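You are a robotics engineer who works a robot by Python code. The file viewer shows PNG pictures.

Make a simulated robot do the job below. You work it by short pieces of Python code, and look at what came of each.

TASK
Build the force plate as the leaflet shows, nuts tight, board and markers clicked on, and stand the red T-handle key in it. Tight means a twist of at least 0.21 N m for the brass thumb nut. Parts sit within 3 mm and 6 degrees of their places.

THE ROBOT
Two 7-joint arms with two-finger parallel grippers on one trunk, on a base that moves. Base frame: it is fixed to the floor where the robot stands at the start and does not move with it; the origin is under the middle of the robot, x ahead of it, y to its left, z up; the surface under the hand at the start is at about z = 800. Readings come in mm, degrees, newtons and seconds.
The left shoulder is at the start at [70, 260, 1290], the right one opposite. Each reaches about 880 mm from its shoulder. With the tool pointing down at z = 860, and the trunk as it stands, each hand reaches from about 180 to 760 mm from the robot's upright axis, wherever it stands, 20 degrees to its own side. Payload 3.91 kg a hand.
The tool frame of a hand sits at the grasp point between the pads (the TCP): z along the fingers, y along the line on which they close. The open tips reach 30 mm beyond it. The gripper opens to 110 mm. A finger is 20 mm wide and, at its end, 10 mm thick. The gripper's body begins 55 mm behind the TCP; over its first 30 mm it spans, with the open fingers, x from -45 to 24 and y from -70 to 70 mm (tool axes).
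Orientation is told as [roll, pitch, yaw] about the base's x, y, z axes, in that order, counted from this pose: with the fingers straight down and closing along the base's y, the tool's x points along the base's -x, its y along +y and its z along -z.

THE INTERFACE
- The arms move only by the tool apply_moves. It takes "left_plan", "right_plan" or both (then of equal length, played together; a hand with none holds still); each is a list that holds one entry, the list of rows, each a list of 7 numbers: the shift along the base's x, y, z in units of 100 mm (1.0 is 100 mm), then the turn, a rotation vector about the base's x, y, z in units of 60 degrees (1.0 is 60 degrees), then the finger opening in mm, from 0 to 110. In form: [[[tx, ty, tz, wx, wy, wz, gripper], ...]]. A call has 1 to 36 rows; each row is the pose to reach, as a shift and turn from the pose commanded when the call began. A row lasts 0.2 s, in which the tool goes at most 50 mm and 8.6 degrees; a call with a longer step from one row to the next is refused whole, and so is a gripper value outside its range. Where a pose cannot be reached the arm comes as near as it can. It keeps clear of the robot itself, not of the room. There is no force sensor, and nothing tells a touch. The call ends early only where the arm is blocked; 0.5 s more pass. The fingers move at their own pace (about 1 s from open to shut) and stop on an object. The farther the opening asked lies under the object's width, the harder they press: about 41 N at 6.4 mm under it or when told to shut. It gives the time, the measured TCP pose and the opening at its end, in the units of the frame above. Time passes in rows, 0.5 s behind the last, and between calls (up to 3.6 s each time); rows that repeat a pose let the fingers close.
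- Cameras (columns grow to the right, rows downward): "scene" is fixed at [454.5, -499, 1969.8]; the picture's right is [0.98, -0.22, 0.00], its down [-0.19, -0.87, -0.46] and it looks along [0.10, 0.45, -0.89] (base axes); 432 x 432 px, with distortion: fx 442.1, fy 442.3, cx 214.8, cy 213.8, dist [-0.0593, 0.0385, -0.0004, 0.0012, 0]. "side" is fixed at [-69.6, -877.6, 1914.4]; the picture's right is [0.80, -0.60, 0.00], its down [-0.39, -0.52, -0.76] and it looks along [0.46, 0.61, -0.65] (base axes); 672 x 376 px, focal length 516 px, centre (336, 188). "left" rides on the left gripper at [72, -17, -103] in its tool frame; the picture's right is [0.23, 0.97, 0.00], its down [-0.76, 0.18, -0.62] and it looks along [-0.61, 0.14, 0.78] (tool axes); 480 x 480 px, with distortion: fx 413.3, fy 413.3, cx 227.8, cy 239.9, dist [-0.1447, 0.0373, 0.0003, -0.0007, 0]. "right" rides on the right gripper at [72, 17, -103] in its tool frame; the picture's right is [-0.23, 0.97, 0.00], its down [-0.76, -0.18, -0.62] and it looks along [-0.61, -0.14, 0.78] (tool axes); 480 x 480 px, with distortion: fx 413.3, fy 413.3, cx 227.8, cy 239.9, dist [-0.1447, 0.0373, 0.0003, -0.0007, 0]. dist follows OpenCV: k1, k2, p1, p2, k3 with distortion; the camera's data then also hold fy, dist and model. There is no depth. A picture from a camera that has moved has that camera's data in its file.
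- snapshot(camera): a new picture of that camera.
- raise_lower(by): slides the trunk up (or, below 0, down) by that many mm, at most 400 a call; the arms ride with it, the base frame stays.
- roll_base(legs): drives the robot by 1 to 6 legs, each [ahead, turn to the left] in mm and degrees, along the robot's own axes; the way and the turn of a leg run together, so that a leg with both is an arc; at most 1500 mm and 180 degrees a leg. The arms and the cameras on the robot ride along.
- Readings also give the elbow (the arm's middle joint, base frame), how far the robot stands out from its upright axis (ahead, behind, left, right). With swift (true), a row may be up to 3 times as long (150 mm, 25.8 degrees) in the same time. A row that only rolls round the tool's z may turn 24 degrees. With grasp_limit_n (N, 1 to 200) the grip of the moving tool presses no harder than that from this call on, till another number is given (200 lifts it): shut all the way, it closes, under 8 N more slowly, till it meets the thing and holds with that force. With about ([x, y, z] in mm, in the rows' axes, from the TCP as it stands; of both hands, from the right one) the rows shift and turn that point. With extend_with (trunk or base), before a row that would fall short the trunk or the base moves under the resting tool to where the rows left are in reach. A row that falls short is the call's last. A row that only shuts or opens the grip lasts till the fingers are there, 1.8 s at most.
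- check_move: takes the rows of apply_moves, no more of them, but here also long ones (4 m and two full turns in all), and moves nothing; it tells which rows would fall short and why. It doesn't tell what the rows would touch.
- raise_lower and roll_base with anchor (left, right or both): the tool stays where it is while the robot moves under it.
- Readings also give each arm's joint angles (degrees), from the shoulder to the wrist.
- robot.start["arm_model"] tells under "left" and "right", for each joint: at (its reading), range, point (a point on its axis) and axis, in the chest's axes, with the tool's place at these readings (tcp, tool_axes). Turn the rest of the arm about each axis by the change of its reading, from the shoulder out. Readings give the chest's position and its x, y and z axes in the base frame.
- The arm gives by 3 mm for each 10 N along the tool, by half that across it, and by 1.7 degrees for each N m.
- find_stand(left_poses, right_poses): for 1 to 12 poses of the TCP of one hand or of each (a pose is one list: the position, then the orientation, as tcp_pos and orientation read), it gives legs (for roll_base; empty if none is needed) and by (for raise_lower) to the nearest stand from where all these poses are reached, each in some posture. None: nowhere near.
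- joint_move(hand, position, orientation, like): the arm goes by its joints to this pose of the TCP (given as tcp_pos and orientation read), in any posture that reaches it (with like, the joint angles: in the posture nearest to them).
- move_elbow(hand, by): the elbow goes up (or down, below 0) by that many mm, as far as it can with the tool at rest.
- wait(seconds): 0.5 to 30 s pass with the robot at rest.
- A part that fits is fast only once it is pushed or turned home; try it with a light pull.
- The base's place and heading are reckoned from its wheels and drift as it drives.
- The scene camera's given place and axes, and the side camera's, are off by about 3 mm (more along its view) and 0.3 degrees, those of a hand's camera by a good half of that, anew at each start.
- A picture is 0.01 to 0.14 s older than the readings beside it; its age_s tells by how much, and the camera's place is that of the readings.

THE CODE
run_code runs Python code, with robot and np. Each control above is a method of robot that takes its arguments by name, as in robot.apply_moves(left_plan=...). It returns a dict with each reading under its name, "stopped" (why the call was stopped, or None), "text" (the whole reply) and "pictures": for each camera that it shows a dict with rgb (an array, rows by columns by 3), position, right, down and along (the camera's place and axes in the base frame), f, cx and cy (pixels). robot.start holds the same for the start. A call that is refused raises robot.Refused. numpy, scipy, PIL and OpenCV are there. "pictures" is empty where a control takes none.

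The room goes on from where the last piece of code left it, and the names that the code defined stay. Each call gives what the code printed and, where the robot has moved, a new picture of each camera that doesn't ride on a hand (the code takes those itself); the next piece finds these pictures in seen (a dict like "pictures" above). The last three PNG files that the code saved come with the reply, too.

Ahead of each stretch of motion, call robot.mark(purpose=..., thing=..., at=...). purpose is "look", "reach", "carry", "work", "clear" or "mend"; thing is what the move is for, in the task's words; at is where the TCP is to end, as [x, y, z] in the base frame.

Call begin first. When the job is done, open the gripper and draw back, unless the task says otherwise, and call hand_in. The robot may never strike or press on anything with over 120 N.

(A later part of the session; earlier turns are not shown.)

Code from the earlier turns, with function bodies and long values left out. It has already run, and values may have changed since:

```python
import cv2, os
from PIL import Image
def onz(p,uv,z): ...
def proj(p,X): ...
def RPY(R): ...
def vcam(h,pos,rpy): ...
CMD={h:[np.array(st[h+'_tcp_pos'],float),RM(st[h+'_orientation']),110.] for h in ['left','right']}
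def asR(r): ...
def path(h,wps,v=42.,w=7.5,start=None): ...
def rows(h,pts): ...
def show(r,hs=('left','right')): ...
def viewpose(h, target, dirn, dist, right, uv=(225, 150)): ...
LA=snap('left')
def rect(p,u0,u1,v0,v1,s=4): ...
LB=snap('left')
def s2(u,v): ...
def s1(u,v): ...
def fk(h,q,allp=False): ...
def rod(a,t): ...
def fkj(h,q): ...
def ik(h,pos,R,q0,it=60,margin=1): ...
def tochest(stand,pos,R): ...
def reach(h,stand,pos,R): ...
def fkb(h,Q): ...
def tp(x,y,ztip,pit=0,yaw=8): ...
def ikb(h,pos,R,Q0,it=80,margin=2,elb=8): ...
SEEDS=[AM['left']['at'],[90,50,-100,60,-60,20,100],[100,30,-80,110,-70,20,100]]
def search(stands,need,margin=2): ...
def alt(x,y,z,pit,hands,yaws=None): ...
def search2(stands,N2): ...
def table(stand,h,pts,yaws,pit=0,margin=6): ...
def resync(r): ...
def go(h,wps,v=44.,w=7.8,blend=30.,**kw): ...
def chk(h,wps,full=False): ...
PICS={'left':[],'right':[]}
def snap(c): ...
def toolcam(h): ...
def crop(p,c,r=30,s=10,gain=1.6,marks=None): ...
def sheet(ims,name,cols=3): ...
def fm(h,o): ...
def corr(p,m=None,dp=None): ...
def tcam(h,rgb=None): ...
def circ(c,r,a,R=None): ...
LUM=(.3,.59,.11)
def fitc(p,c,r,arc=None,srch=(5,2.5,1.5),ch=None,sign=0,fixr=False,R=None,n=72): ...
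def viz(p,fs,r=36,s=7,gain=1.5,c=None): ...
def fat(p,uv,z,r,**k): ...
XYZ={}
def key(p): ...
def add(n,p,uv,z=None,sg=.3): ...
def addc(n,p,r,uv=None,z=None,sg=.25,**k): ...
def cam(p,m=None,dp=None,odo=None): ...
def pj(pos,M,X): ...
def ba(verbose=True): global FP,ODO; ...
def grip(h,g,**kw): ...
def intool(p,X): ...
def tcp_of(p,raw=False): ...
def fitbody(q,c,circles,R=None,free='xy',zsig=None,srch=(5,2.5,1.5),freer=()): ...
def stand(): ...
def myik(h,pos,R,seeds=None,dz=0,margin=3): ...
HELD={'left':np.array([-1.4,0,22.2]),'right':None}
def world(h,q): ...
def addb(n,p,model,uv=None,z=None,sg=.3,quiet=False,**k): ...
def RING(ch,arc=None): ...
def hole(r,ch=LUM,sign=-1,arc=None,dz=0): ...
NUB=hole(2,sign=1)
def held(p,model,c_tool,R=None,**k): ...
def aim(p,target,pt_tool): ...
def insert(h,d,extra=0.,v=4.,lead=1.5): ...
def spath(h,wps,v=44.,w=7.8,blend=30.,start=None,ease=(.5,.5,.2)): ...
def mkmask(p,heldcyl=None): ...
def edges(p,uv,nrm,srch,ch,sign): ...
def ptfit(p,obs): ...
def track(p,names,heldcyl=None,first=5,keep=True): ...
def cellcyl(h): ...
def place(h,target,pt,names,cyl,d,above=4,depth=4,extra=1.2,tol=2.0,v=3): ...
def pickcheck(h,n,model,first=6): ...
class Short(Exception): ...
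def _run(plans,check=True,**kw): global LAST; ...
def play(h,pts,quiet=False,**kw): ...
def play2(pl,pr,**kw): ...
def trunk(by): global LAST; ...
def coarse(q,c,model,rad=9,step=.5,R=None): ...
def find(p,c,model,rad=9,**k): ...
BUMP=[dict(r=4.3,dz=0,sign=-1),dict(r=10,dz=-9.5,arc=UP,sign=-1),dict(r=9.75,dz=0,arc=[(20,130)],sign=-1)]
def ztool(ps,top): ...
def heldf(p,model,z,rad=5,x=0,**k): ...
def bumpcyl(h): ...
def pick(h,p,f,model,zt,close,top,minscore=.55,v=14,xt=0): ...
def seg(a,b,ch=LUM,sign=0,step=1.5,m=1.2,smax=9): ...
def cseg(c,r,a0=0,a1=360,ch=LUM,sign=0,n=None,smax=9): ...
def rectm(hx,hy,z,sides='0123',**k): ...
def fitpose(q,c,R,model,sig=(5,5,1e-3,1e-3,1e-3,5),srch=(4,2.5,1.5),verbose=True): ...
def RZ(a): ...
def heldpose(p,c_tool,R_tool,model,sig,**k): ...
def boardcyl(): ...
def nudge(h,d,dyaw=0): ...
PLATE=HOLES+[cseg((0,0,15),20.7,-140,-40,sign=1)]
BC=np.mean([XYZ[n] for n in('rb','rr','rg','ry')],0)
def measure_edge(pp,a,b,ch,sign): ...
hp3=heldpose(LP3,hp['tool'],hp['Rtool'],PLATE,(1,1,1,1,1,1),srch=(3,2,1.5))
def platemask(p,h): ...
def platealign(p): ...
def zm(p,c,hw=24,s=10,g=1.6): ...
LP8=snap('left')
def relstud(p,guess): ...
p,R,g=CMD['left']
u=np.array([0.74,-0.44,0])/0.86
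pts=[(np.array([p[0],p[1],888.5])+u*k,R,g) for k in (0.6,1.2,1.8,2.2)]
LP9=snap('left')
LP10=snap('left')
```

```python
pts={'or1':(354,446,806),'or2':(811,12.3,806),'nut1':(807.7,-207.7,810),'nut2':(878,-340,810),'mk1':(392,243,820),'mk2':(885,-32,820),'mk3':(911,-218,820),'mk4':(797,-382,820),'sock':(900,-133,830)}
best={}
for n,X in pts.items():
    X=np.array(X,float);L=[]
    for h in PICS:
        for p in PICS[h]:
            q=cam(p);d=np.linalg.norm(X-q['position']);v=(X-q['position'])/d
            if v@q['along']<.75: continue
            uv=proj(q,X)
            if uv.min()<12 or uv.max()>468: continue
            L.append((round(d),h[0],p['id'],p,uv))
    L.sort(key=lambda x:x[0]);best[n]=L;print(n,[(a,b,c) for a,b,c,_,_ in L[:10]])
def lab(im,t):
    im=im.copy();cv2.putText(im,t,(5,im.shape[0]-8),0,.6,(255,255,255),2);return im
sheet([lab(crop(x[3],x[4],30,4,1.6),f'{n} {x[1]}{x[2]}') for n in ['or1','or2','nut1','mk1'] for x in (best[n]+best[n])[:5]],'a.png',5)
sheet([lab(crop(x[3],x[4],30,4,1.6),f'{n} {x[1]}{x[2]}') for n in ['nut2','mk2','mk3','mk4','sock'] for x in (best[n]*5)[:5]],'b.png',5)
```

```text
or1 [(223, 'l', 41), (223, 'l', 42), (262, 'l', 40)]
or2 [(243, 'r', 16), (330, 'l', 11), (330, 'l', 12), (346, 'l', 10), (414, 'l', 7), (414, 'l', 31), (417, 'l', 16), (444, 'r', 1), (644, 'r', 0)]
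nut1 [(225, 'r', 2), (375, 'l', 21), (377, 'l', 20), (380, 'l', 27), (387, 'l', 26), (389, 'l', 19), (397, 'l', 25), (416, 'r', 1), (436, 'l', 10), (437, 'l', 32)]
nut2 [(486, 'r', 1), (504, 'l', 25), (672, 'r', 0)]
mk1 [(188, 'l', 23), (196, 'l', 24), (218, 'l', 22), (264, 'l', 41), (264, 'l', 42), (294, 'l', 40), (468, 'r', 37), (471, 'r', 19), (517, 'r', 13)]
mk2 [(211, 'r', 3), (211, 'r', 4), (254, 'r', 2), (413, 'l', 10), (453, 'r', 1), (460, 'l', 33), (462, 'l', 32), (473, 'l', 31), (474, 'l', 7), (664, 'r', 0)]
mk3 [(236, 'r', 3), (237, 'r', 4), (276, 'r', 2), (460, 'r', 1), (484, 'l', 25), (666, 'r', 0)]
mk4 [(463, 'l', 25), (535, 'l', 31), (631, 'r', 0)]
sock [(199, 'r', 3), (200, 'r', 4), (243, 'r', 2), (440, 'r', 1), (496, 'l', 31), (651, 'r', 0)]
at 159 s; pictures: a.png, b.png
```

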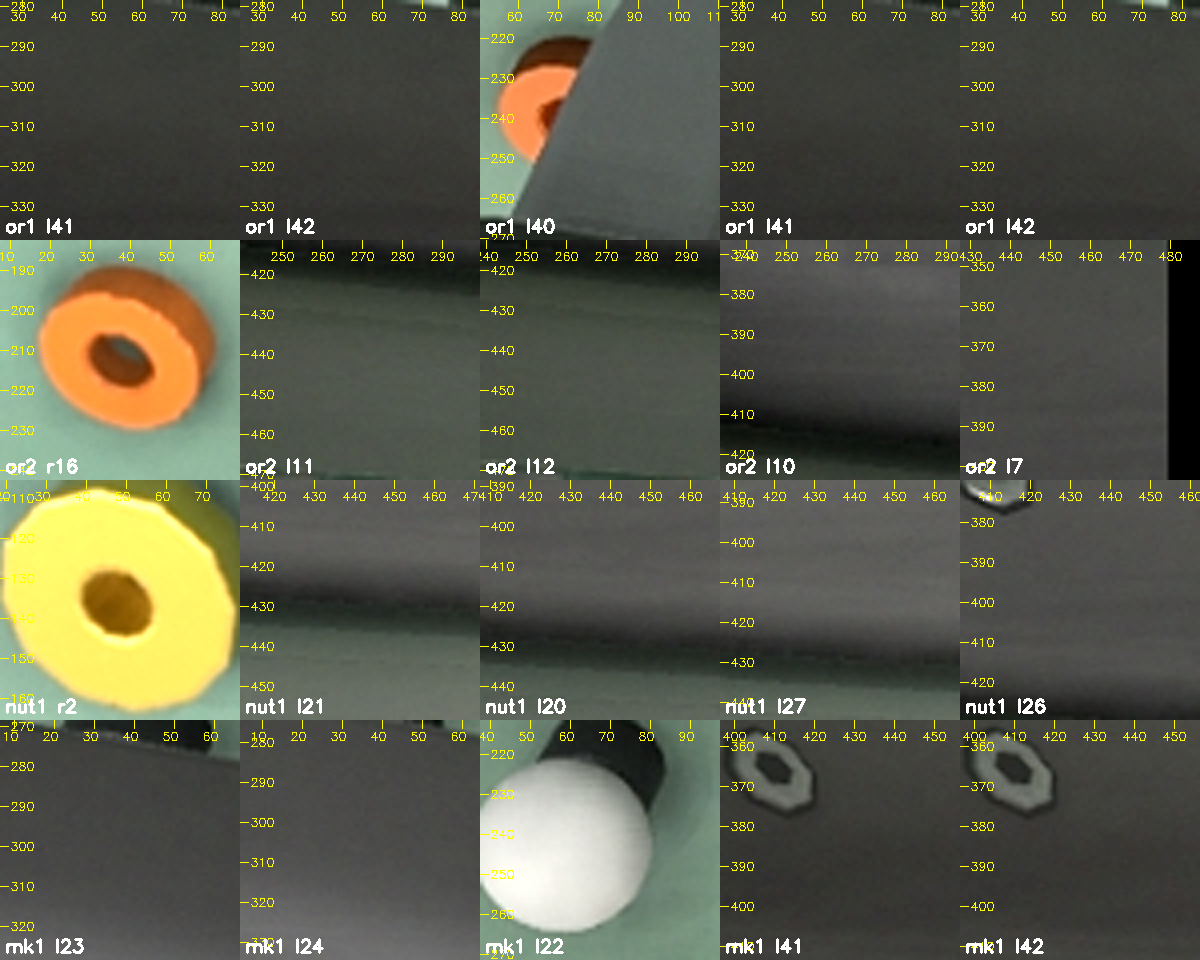

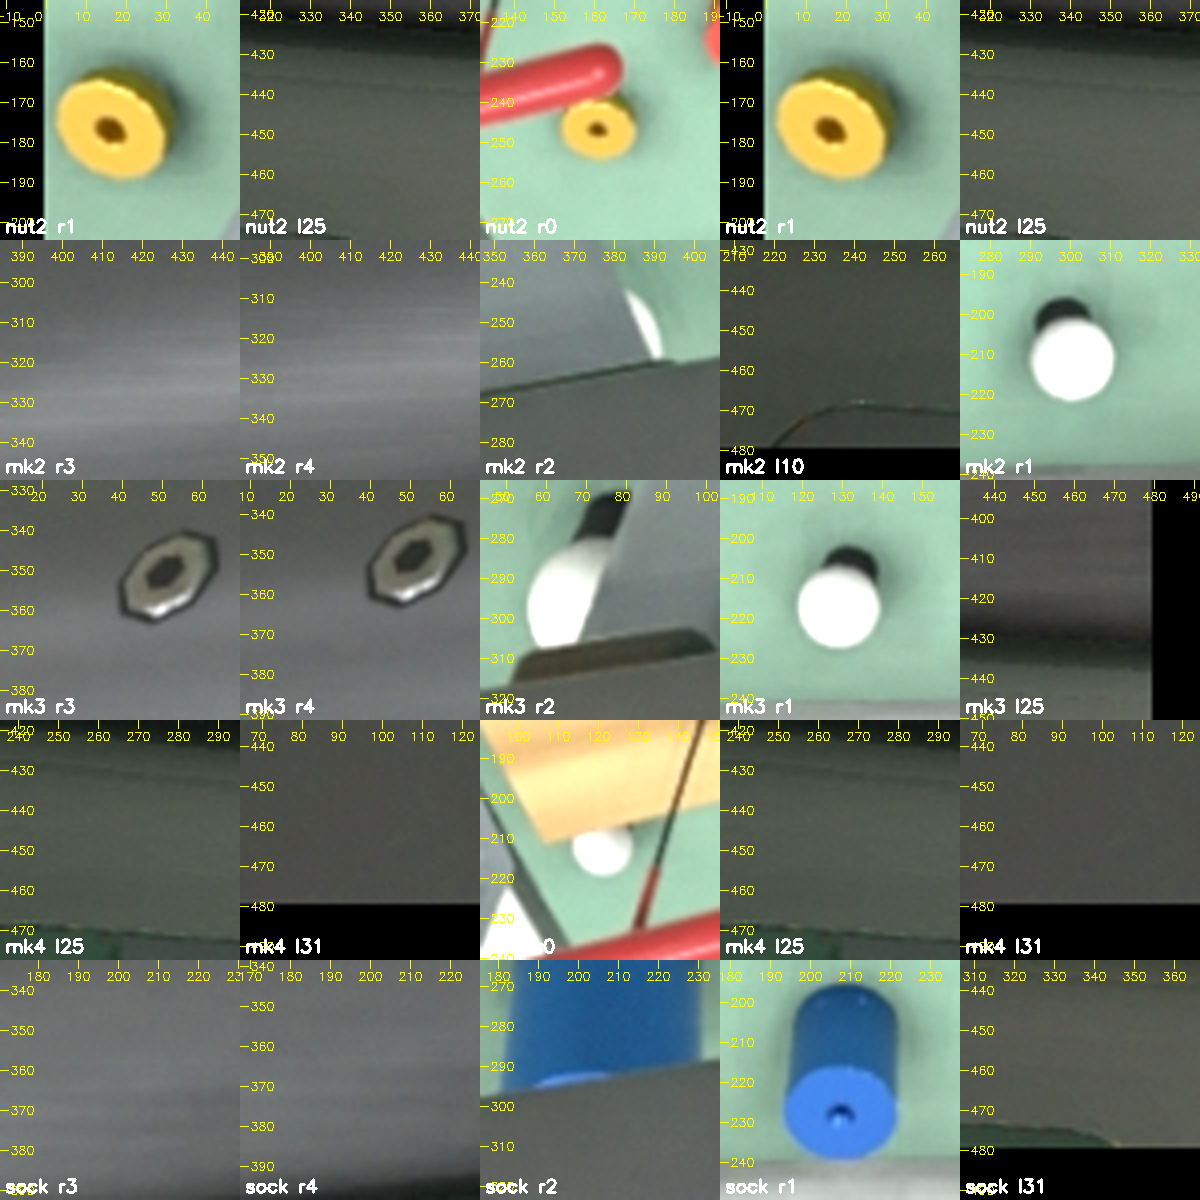

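```python
Image.fromarray(np.hstack([cv2.resize(p['rgb'],None,fx=2,fy=2,interpolation=cv2.INTER_CUBIC) for p in (LA,LB)])).save('a.png')
Image.fromarray(np.hstack([cv2.resize(p['rgb'],None,fx=2,fy=2,interpolation=cv2.INTER_CUBIC) for p in (PICS['right'][0],PICS['right'][1])])).save('b.png')
print(SEEDS)
```

```text
[[117.6, 29.1, -108.88, 93.96, -83.65, 23.5, 152.18], [90, 50, -100, 60, -60, 20, 100], [100, 30, -80, 110, -70, 20, 100]]
at 159 s; pictures: a.png, b.png
```

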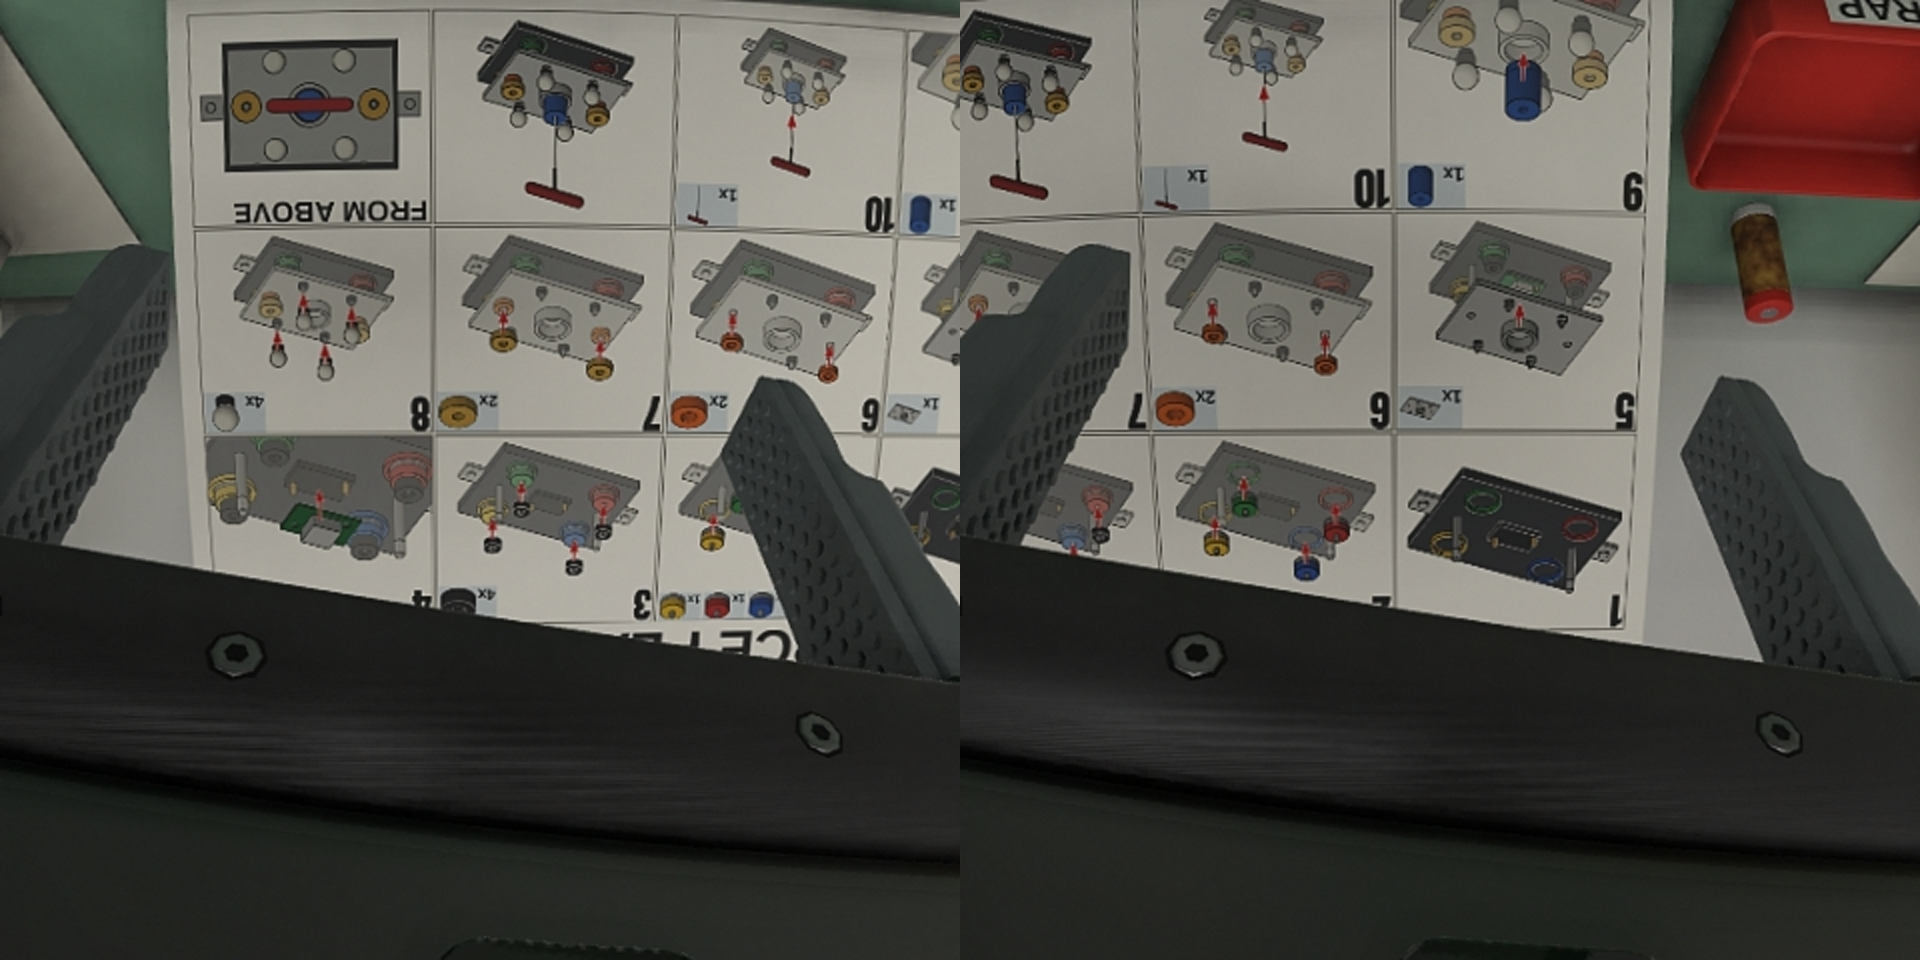

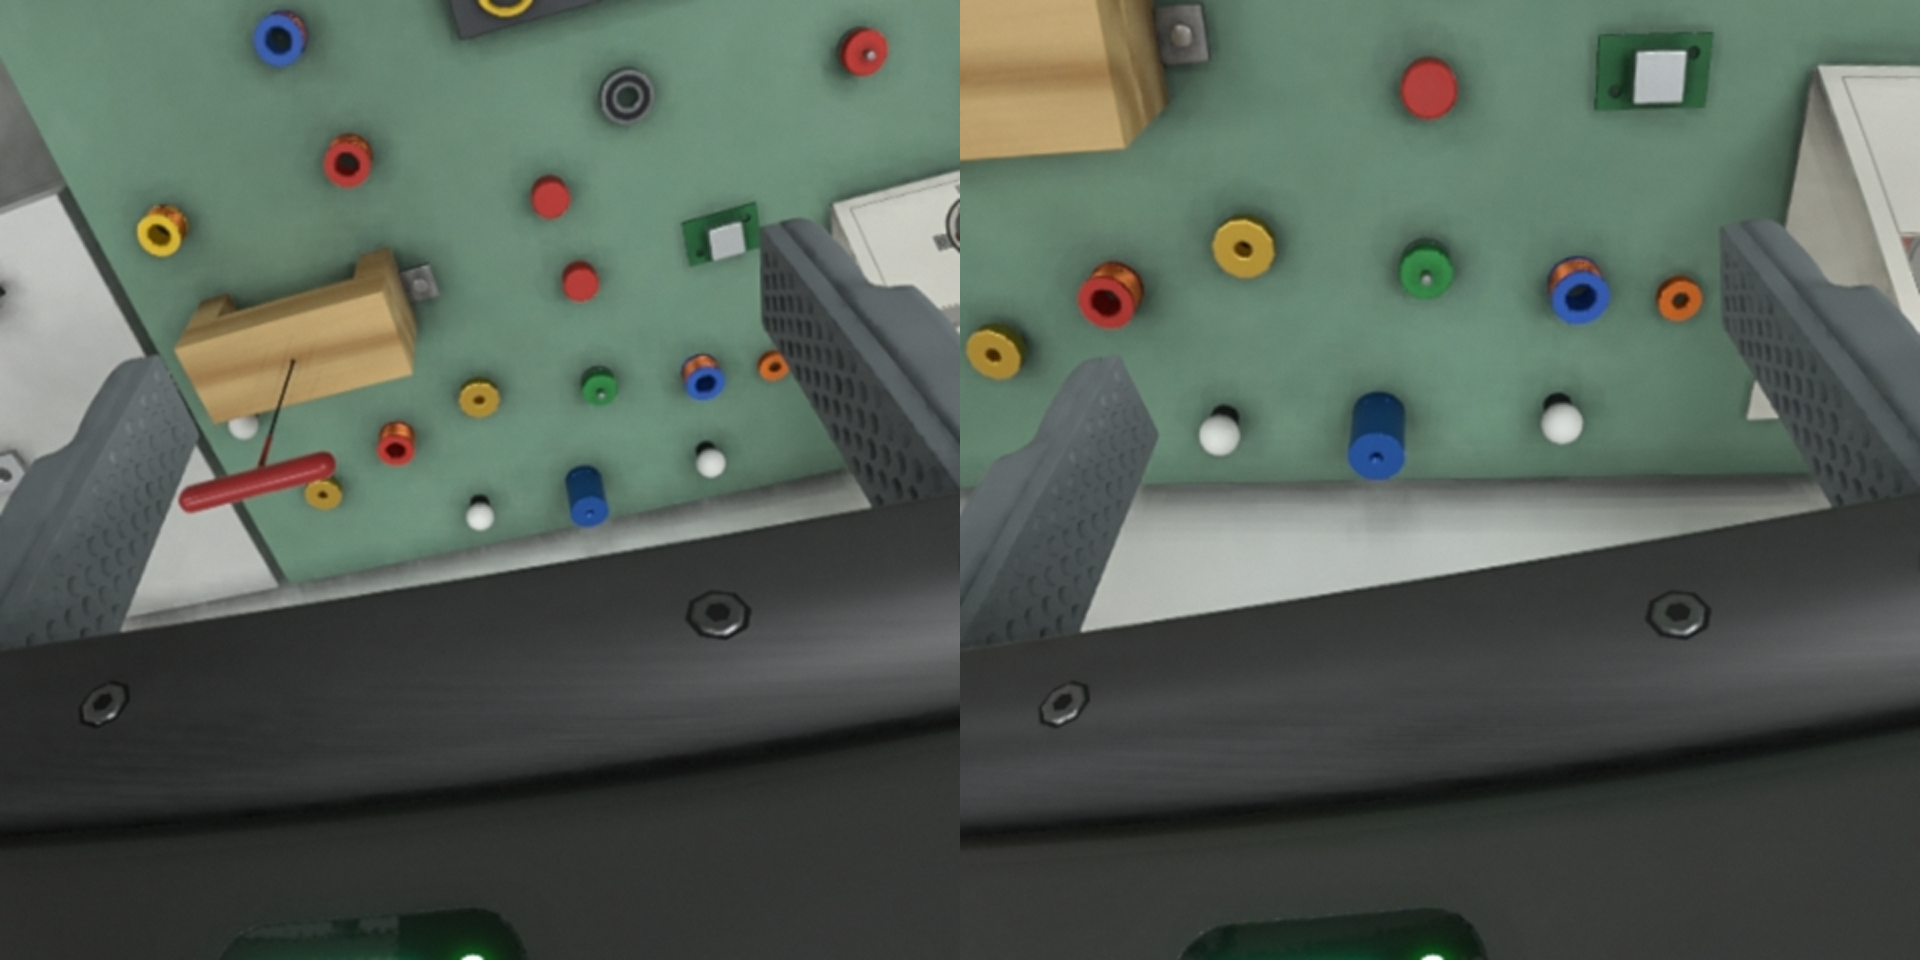

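```python
A_=RZ(7.84)[:,0];B_=RZ(7.84)[:,1]
sL=np.array([479.98,-50.11]);sR=np.array([496.74,-172.79])
PEG={n:BC[:2]+A_[:2]*a+B_[:2]*b for n,(a,b) in dict(fl=(40,34),fr=(40,-34),nl=(-40,34),nr=(-40,-34)).items()}
print(stand())
def tab(h,name,x,y,z,pit,yaws,dzs=(0,-30,-60,-90,-110)):
    for yaw in yaws:
        s=''
        for dz in dzs:
            Q,e=myik(h,*tp(x,y,z,pit,yaw),dz=dz);s+=f' | {e:5.1f} q4={Q[3]:3.0f} q7={Q[6]:4.0f}'
        print(h[0],name,pit,yaw,s)
tab('left','or1',354,446,801,0,(-172,-130,-82))
tab('left','mk1',392,243,804,0,(-172,-82))
tab('left','sL',*sL,846,0,(-172,-82))
tab('left','sR',*sR,846,0,(-172,-82))
for n in PEG: tab('left',n,*PEG[n],853,0,(-127,))
tab('right','sL',*sL,853,0,(98,));tab('right','sR',*sR,853,0,(98,))
for n in PEG: tab('right',n,*PEG[n],853,0,(98,))
tab('right','nut1',807.7,-207.7,801,0,(53,98));tab('right','nut2',878,-340,801,0,(53,98))
tab('right','mk4',797,-382,804,0,(8,53,98))
for pit in(-15,-20):
    tab('right','mk2',885,-32,804,pit,(8,));tab('right','mk3',911,-218,804,pit,(8,));tab('right','sock',900,-133,820,pit,(8,))
for pit in (0,-10,-20): tab('right','or2',811,12.3,801,pit,(98,))
```

```text
(169.3, -110.0, np.float64(5.157600765300157), 1333.9)
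l or1 0 -172  |   0.0 q4=109 q7= -69 |   0.0 q4=113 q7= -69 |   0.0 q4=117 q7= -68 |   0.0 q4=121 q7= -66 |   0.0 q4=123 q7= -65
l or1 0 -130  |   0.0 q4=109 q7= -26 |   0.0 q4=114 q7= -27 |   0.0 q4=117 q7= -26 |   0.0 q4=121 q7= -24 |   0.0 q4=123 q7= -23
l or1 0 -82  |   0.0 q4=109 q7=  21 |   0.0 q4=113 q7=  21 |   0.0 q4=117 q7=  22 |   0.0 q4=121 q7=  24 |   0.0 q4=123 q7=  25
l mk1 0 -172  |   0.0 q4=127 q7= -24 |   0.0 q4=132 q7= -19 |   0.0 q4=137 q7= -13 |   3.1 q4=141 q7=  -9 |  15.2 q4=141 q7= -10
l mk1 0 -82  |   0.0 q4=127 q7=  65 |   0.0 q4=132 q7=  71 |   0.0 q4=137 q7=  78 |   3.1 q4=141 q7=  81 |  15.2 q4=141 q7=  80
l sL 0 -172  |   0.0 q4=112 q7=  27 |   0.0 q4=116 q7=  31 |   0.0 q4=120 q7=  34 |   0.0 q4=123 q7=  38 |   0.0 q4=125 q7=  40
l sL 0 -82  |   0.0 q4=110 q7= 114 |   0.0 q4=115 q7= 119 |   0.0 q4=119 q7= 123 |   0.0 q4=123 q7= 127 |   0.0 q4=125 q7= 129
l sR 0 -172  |   0.0 q4= 90 q7=  23 |   0.0 q4= 94 q7=  27 |   0.0 q4= 98 q7=  30 |   0.0 q4=101 q7=  32 |   0.0 q4=103 q7=  34
l sR 0 -82  |   0.0 q4= 87 q7= 108 |   0.0 q4= 92 q7= 112 |   0.0 q4= 96 q7= 117 |   0.0 q4= 99 q7= 120 |   0.0 q4=102 q7= 122
l fl 0 -127  |   0.0 q4=102 q7=  63 |   0.0 q4=106 q7=  67 |   0.0 q4=110 q7=  70 |   0.0 q4=113 q7=  73 |   0.0 q4=115 q7=  75
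l fr 0 -127  |   0.0 q4= 90 q7=  61 |   0.0 q4= 94 q7=  64 |   0.0 q4= 98 q7=  68 |   0.0 q4=101 q7=  70 |   0.0 q4=102 q7=  72
l nl 0 -127  |   0.0 q4=113 q7=  80 |   0.0 q4=117 q7=  84 |   0.0 q4=121 q7=  88 |   0.0 q4=125 q7=  92 |   0.0 q4=127 q7=  94
l nr 0 -127  |   0.0 q4=100 q7=  76 |   0.0 q4=105 q7=  80 |   0.0 q4=108 q7=  84 |   0.0 q4=112 q7=  87 |   0.0 q4=114 q7=  89
r sL 0 98  |   0.0 q4=103 q7= 111 |   0.0 q4=107 q7= 115 |   0.0 q4=110 q7= 118 |   0.0 q4=114 q7= 121 |   0.0 q4=116 q7= 123
r sR 0 98  |   0.0 q4=119 q7= 107 |   0.0 q4=123 q7= 112 |   0.0 q4=127 q7= 116 |   0.0 q4=131 q7= 120 |   0.0 q4=133 q7= 122
r fl 0 98  |   0.0 q4=101 q7= 103 |   0.0 q4=105 q7= 107 |   0.0 q4=108 q7= 110 |   0.0 q4=112 q7= 113 |   0.0 q4=113 q7= 114
r fr 0 98  |   0.0 q4=110 q7= 101 |   0.0 q4=114 q7= 105 |   0.0 q4=117 q7= 108 |   0.0 q4=121 q7= 111 |   0.0 q4=123 q7= 113
r nl 0 98  |   0.0 q4=112 q7= 120 |   0.0 q4=117 q7= 124 |   0.0 q4=121 q7= 128 |   0.0 q4=124 q7= 131 |   0.0 q4=126 q7= 133
r nr 0 98  |   0.0 q4=121 q7= 118 |   0.0 q4=126 q7= 123 |   0.0 q4=130 q7= 128 |   0.0 q4=134 q7= 132 |   0.0 q4=136 q7= 134
r nut1 0 53  |   0.0 q4= 32 q7=  85 |   0.0 q4= 41 q7=  88 |   0.0 q4= 48 q7=  90 |   0.0 q4= 53 q7=  92 |   0.0 q4= 56 q7=  93
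r nut1 0 98  |   0.0 q4= 37 q7=  49 |   0.0 q4= 45 q7=  50 |   0.0 q4= 51 q7=  52 |   0.0 q4= 56 q7=  53 |   0.0 q4= 59 q7=  54
r nut2 0 53  |  14.8 q4= 16 q7=  84 |   7.4 q4= 17 q7=  82 |   1.3 q4= 19 q7=  81 |   0.0 q4= 22 q7=  74 |   0.0 q4= 26 q7=  72
r nut2 0 98  |  14.8 q4= 16 q7=  39 |   7.5 q4= 17 q7=  37 |   1.3 q4= 19 q7=  36 |   0.0 q4= 29 q7=  36 |   0.0 q4= 33 q7=  35
r mk4 0 8  |   0.0 q4= 51 q7= 118 |   0.0 q4= 57 q7= 120 |   0.0 q4= 62 q7= 122 |   0.0 q4= 66 q7= 124 |   0.0 q4= 68 q7= 126
r mk4 0 53  |   0.0 q4= 54 q7=  79 |   0.0 q4= 60 q7=  81 |   0.0 q4= 64 q7=  83 |   0.0 q4= 68 q7=  84 |   0.0 q4= 70 q7=  85
r mk4 0 98  |   0.0 q4= 57 q7=  41 |   0.0 q4= 62 q7=  42 |   0.0 q4= 66 q7=  43 |   0.0 q4= 70 q7=  44 |   0.0 q4= 72 q7=  44
r mk2 -15 8  |  29.5 q4= 10 q7=  41 |  29.6 q4=  8 q7=  74 |  24.3 q4= 22 q7= 155 |  18.4 q4= 25 q7= 156 |  15.0 q4= 27 q7= 157
r mk3 -15 8  |   6.4 q4= 13 q7= 140 |   0.0 q4= 14 q7= 133 |   0.0 q4= 17 q7= 115 |   0.0 q4= 30 q7= 118 |   0.0 q4= 35 q7= 120
r sock -15 8  |  13.0 q4= 14 q7= 145 |   4.8 q4= 15 q7= 145 |   0.0 q4= 14 q7= 139 |   0.0 q4= 14 q7= 124 |   0.0 q4= 20 q7= 121
r mk2 -20 8  |  18.4 q4= 10 q7=  34 |   7.3 q4= 11 q7=  34 |   0.0 q4= 10 q7=  49 |   0.6 q4=  8 q7=  72 |   5.2 q4= 29 q7= 156
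r mk3 -20 8  |   0.0 q4= 12 q7= 119 |   0.0 q4= 30 q7= 116 |   0.0 q4= 39 q7= 120 |   0.0 q4= 45 q7= 123 |   0.0 q4= 48 q7= 125
r sock -20 8  |   1.1 q4= 13 q7= 146 |   0.0 q4= 13 q7= 117 |   0.0 q4= 30 q7= 122 |   0.0 q4= 37 q7= 126 |   0.0 q4= 40 q7= 128
r or2 0 98  |  55.0 q4= 29 q7=  72 |  48.4 q4= 32 q7=  72 |  42.7 q4= 34 q7=  71 |  37.9 q4= 36 q7=  71 |  35.1 q4= 37 q7=  71
r or2 -10 98  |  35.9 q4= 21 q7=  70 |  27.9 q4= 24 q7=  72 |  21.0 q4= 27 q7=  73 |  15.3 q4= 30 q7=  75 |  12.0 q4= 32 q7=  76
r or2 -20 98  |  23.6 q4= 14 q7=  70 |  14.1 q4= 15 q7=  71 |   5.7 q4= 16 q7=  71 |   0.0 q4= 17 q7=  68 |   0.0 q4= 19 q7=  61
at 159 s; pictures: none, as the robot has not moved
```

```python
p=PICS['right'][16];q=cam(p)
ORG=(0.9,0.1,-0.5)
f=fitbody(q,[811,12.3,807],[dict(r=11,dz=0,ch=LUM,sign=1,arc=[(200,350)]),dict(r=11,dz=0,ch=(1,0,-1),sign=1,arc=[(20,170)]),dict(r=4.3,dz=0,ch=LUM,sign=-1),dict(r=11,dz=-7,ch=(1,0,-1),sign=1,arc=[(260,340)])],freer=[(0,'r'),(1,'r'),(2,'r'),(3,'dz')],srch=(4,2,1.5))
print(f['c'],[(round(k['r'],2),round(k['dz'],2)) for k in f['circles']],f['res'])
ims=[viz(p,f,30,8,1.2)]
p=PICS['left'][40];q=cam(p)
ims.append(crop(p,proj(q,[354,446,807]),30,8,1.4,marks=[(proj(q,circ(np.array([354,446,807.]),11,np.linspace(0,6.28,60))),(0,255,255))]))
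# pegs in the plate frame
def plateframe(p,guess=None):
    h=heldpose(p,hp3['tool'],hp3['Rtool'],PLATE,(1,1,.5,.5,.5,1),srch=(2,1.5),verbose=False);return h
h10=plateframe(LP10);q=cam(LP10)
for uv in [(154,55),(372,110)]:
    ims.append(crop(LP10,uv,30,8,2.2))
sheet(ims,'a.png',2)
Image.fromarray(cv2.resize(np.clip(PICS['left'][40]['rgb']*1.3,0,255).astype(np.uint8),None,fx=2,fy=2,interpolation=cv2.INTER_CUBIC)).save('b.png')
```

```text
[810.83  11.4  807.  ] [(np.float64(10.81), 0), (np.float64(11.25), 0), (np.float64(4.44), 0), (11, np.float64(-6.87))] [(0.03, 0.16), (0.08, 0.17), (-0.01, 0.14), (0.01, 0.12)]
in tool [-0.45  0.29 31.13] rot [ -0.01  -0.23 -90.56]
at 159 s; pictures: a.png, b.png
```

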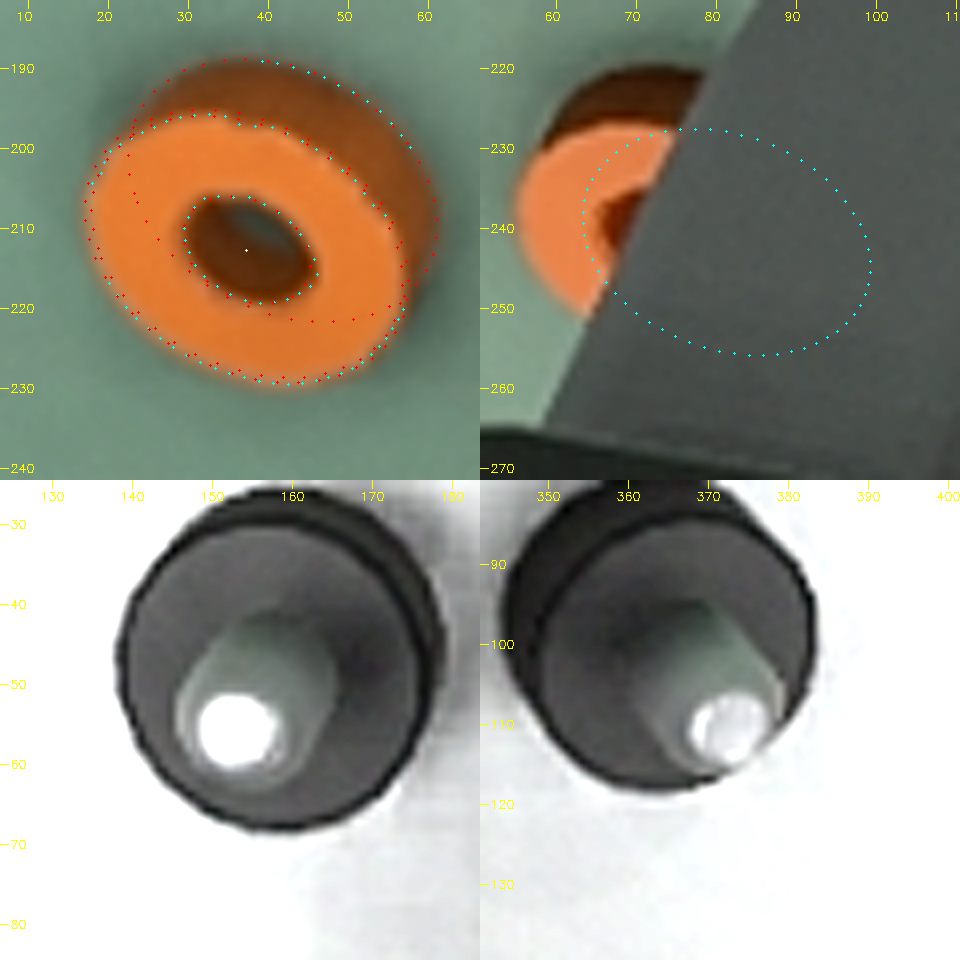

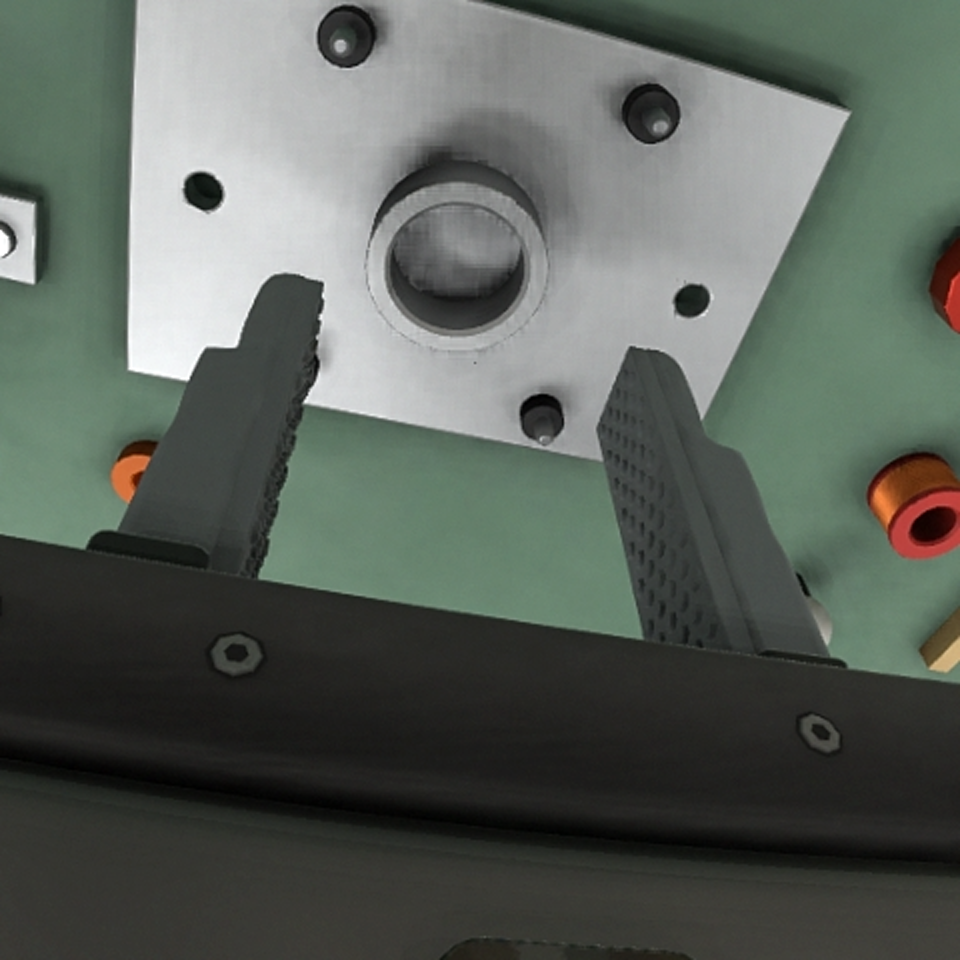

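```python
or1=onz(cam(PICS['left'][40]),(72.3,241.3),807.);print(or1)
RING=[dict(r=4.45,dz=0,ch=LUM,sign=-1),dict(r=10.85,dz=0,ch=LUM,sign=1,arc=[(205,335)]),dict(r=11.1,dz=0,ch=(1,0,-1),sign=1,arc=[(25,155)])]
robot.mark(purpose="clear",thing="top plate",at=[490,-111,920])
p,R,g=CMD['left']
play('left',[(p+[0,0,1.5],R,52),(p+[0,0,1.5],R,52)])
robot.mark(purpose="reach",thing="orange ring",at=[or1[0],or1[1],862])
go('left',[([490.5,-112,928],None,None,24),([490,150,935],None,38),([or1[0]+4,or1[1]-8,905],None,None),([or1[0],or1[1],863],None,None,22)])
p=snap('left');f=find(p,or1,RING,rad=8);PO1=p;fo1=f
sheet([viz(p,f,240,2,1.5,c=(240,240)),viz(p,f,60,8,1.5)],'a.png',2)
```

```text
[352.31 451.29 807.  ]
left pos [490.2, -111.3, 876.1] ori [0.1, 0.0, -171.6] open 51.1 err [-0.59  0.93  0.8 ] q [77.4, -11.9, -119.5, 102.1, -66.1, -17.5, 26.7]
t 160.0 stopped None chest [169.8, -110.0, 1333.7]
left pos [351.3, 452.0, 861.5] ori [0.1, 0.0, -171.6] open 38.0 err [-1.01  0.71 -1.5 ] q [70.9, 87.4, -124.0, 112.9, -39.4, -19.0, -69.9]
t 164.3 stopped None chest [169.9, -109.9, 1334.6]
found [351.59 450.08 807.  ] score 0.99 [(4.45, 0.0), (10.85, 0.0), (11.1, 0.0)] [(0.75, 0.75), (-0.08, 0.19), (0.02, 0.08)] tool [ 0.44  2.17 55.13]
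at 164 s; pictures: scene, side, a.png
```

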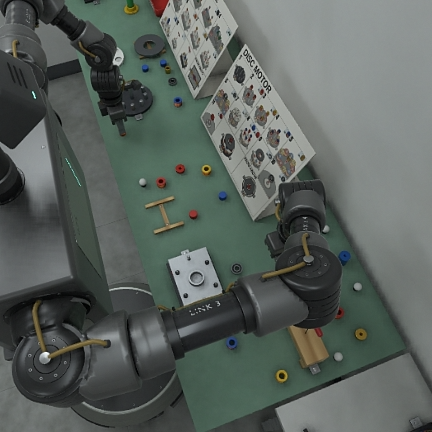

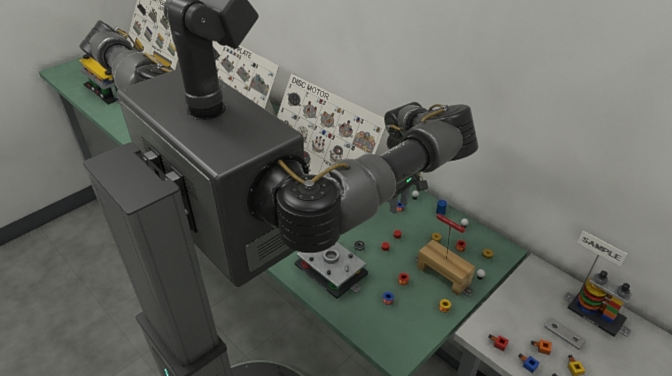

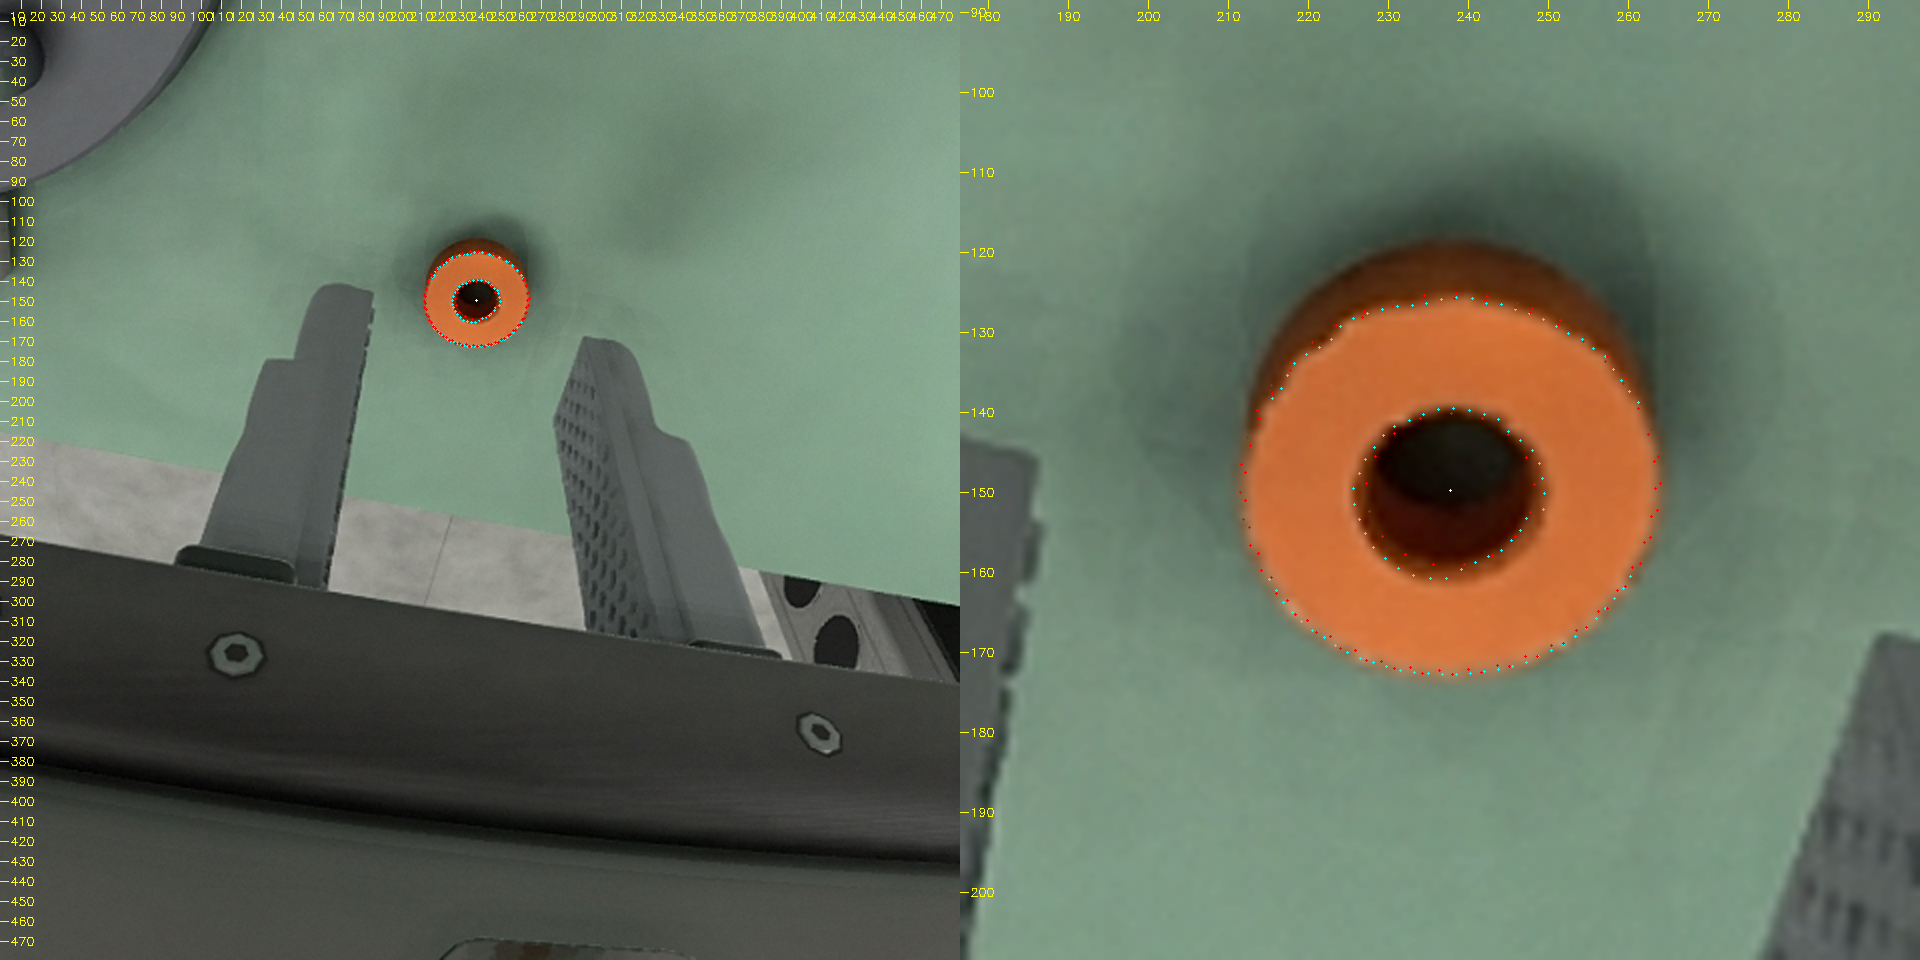

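```python
RING=[dict(r=4.75,dz=0,ch=LUM,sign=-1),dict(r=10.85,dz=0,ch=LUM,sign=1,arc=[(215,325)]),dict(r=11.1,dz=0,ch=(1,0,-1),sign=1,arc=[(35,145)])]
robot.mark(purpose="reach",thing="orange ring",at=[351.6,450,831.5])
f2=pick('left',PO1,fo1,RING,24.3,15,807.)
print(HELD)
```

```text
to go [  0.73  -2.16 -30.82] tilt [ 0.14 -0.06]
left pos [350.9, 447.8, 831.8] ori [0.1, 0.0, -171.6] open 38.0 err [-2.14 -1.33 -0.38] q [66.3, 83.1, -125.8, 109.2, -32.6, -19.2, -70.2]
t 165.8 stopped None chest [170.0, -110.0, 1334.6]
found [351.45 449.38 807.  ] score 0.99 [(4.75, 0.0), (10.85, 0.0), (11.1, 0.0)] [(-0.11, 0.33), (-0.33, 0.38), (-0.33, 0.33)] tool [ 1.61 -1.27 24.43]
left pos [351.3, 447.9, 832.4] ori [0.1, 0.0, -171.6] open 20.5 err [-1.74 -1.23  0.22] q [66.4, 83.2, -125.8, 109.1, -32.7, -19.0, -70.3]
t 166.9 stopped None chest [170.0, -110.0, 1334.6]
held [ 0.92  0.19 24.88] [(4.75, 0.0), (10.85, 0.0), (11.1, 0.0)] [(-0.17, 0.62), (-0.03, 0.27), (-0.17, 0.18)]
score 0.97
{'left': array([ 0.92,  0.19, 24.88]), 'right': array([ 0.02,  0.08, 23.55])}
at 167 s; pictures: scene, side, held.png
```

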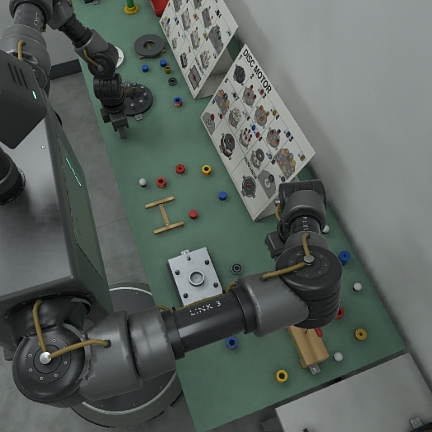

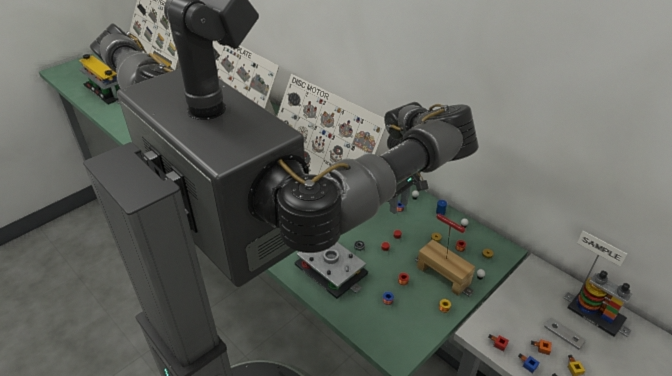

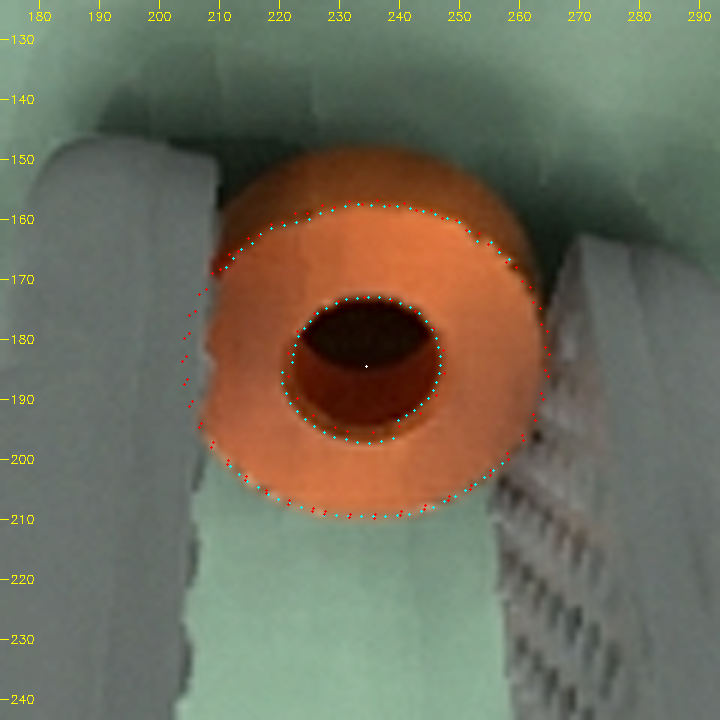

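```python
tgt=np.array([*sL,865.]);Rl=CMD['left'][1]
hov=tgt-Rl@HELD['left']*[1,1,0]+[1.2,-0.3,65]
robot.mark(purpose="carry",thing="orange ring",at=[479,-50,877])
c=CMD['left'][0]
go('left',[(c+[2,-3,60],None,None,30),([470,200,945],None,None),(hov+[0,4,22],None,None),(hov,None,None,16)])
P1=snap('left')
Image.fromarray(crop(P1,(240,240),240,2,1.4)).save('a.png')
Image.fromarray(crop(P1,proj(cam(P1),tgt),50,8,1.4,marks=[(proj(cam(P1),tgt),(255,0,0))])).save('b.png')
```

```text
left pos [478.2, -50.9, 929.8] ori [0.1, 0.0, -171.5] open 20.5 err [-2.05 -0.55 -0.2 ] q [83.6, -3.7, -116.6, 119.2, -69.7, -18.2, 34.5]
t 170.7 stopped None chest [171.7, -109.6, 1334.5]
at 171 s; pictures: scene, side, a.png, b.png
```

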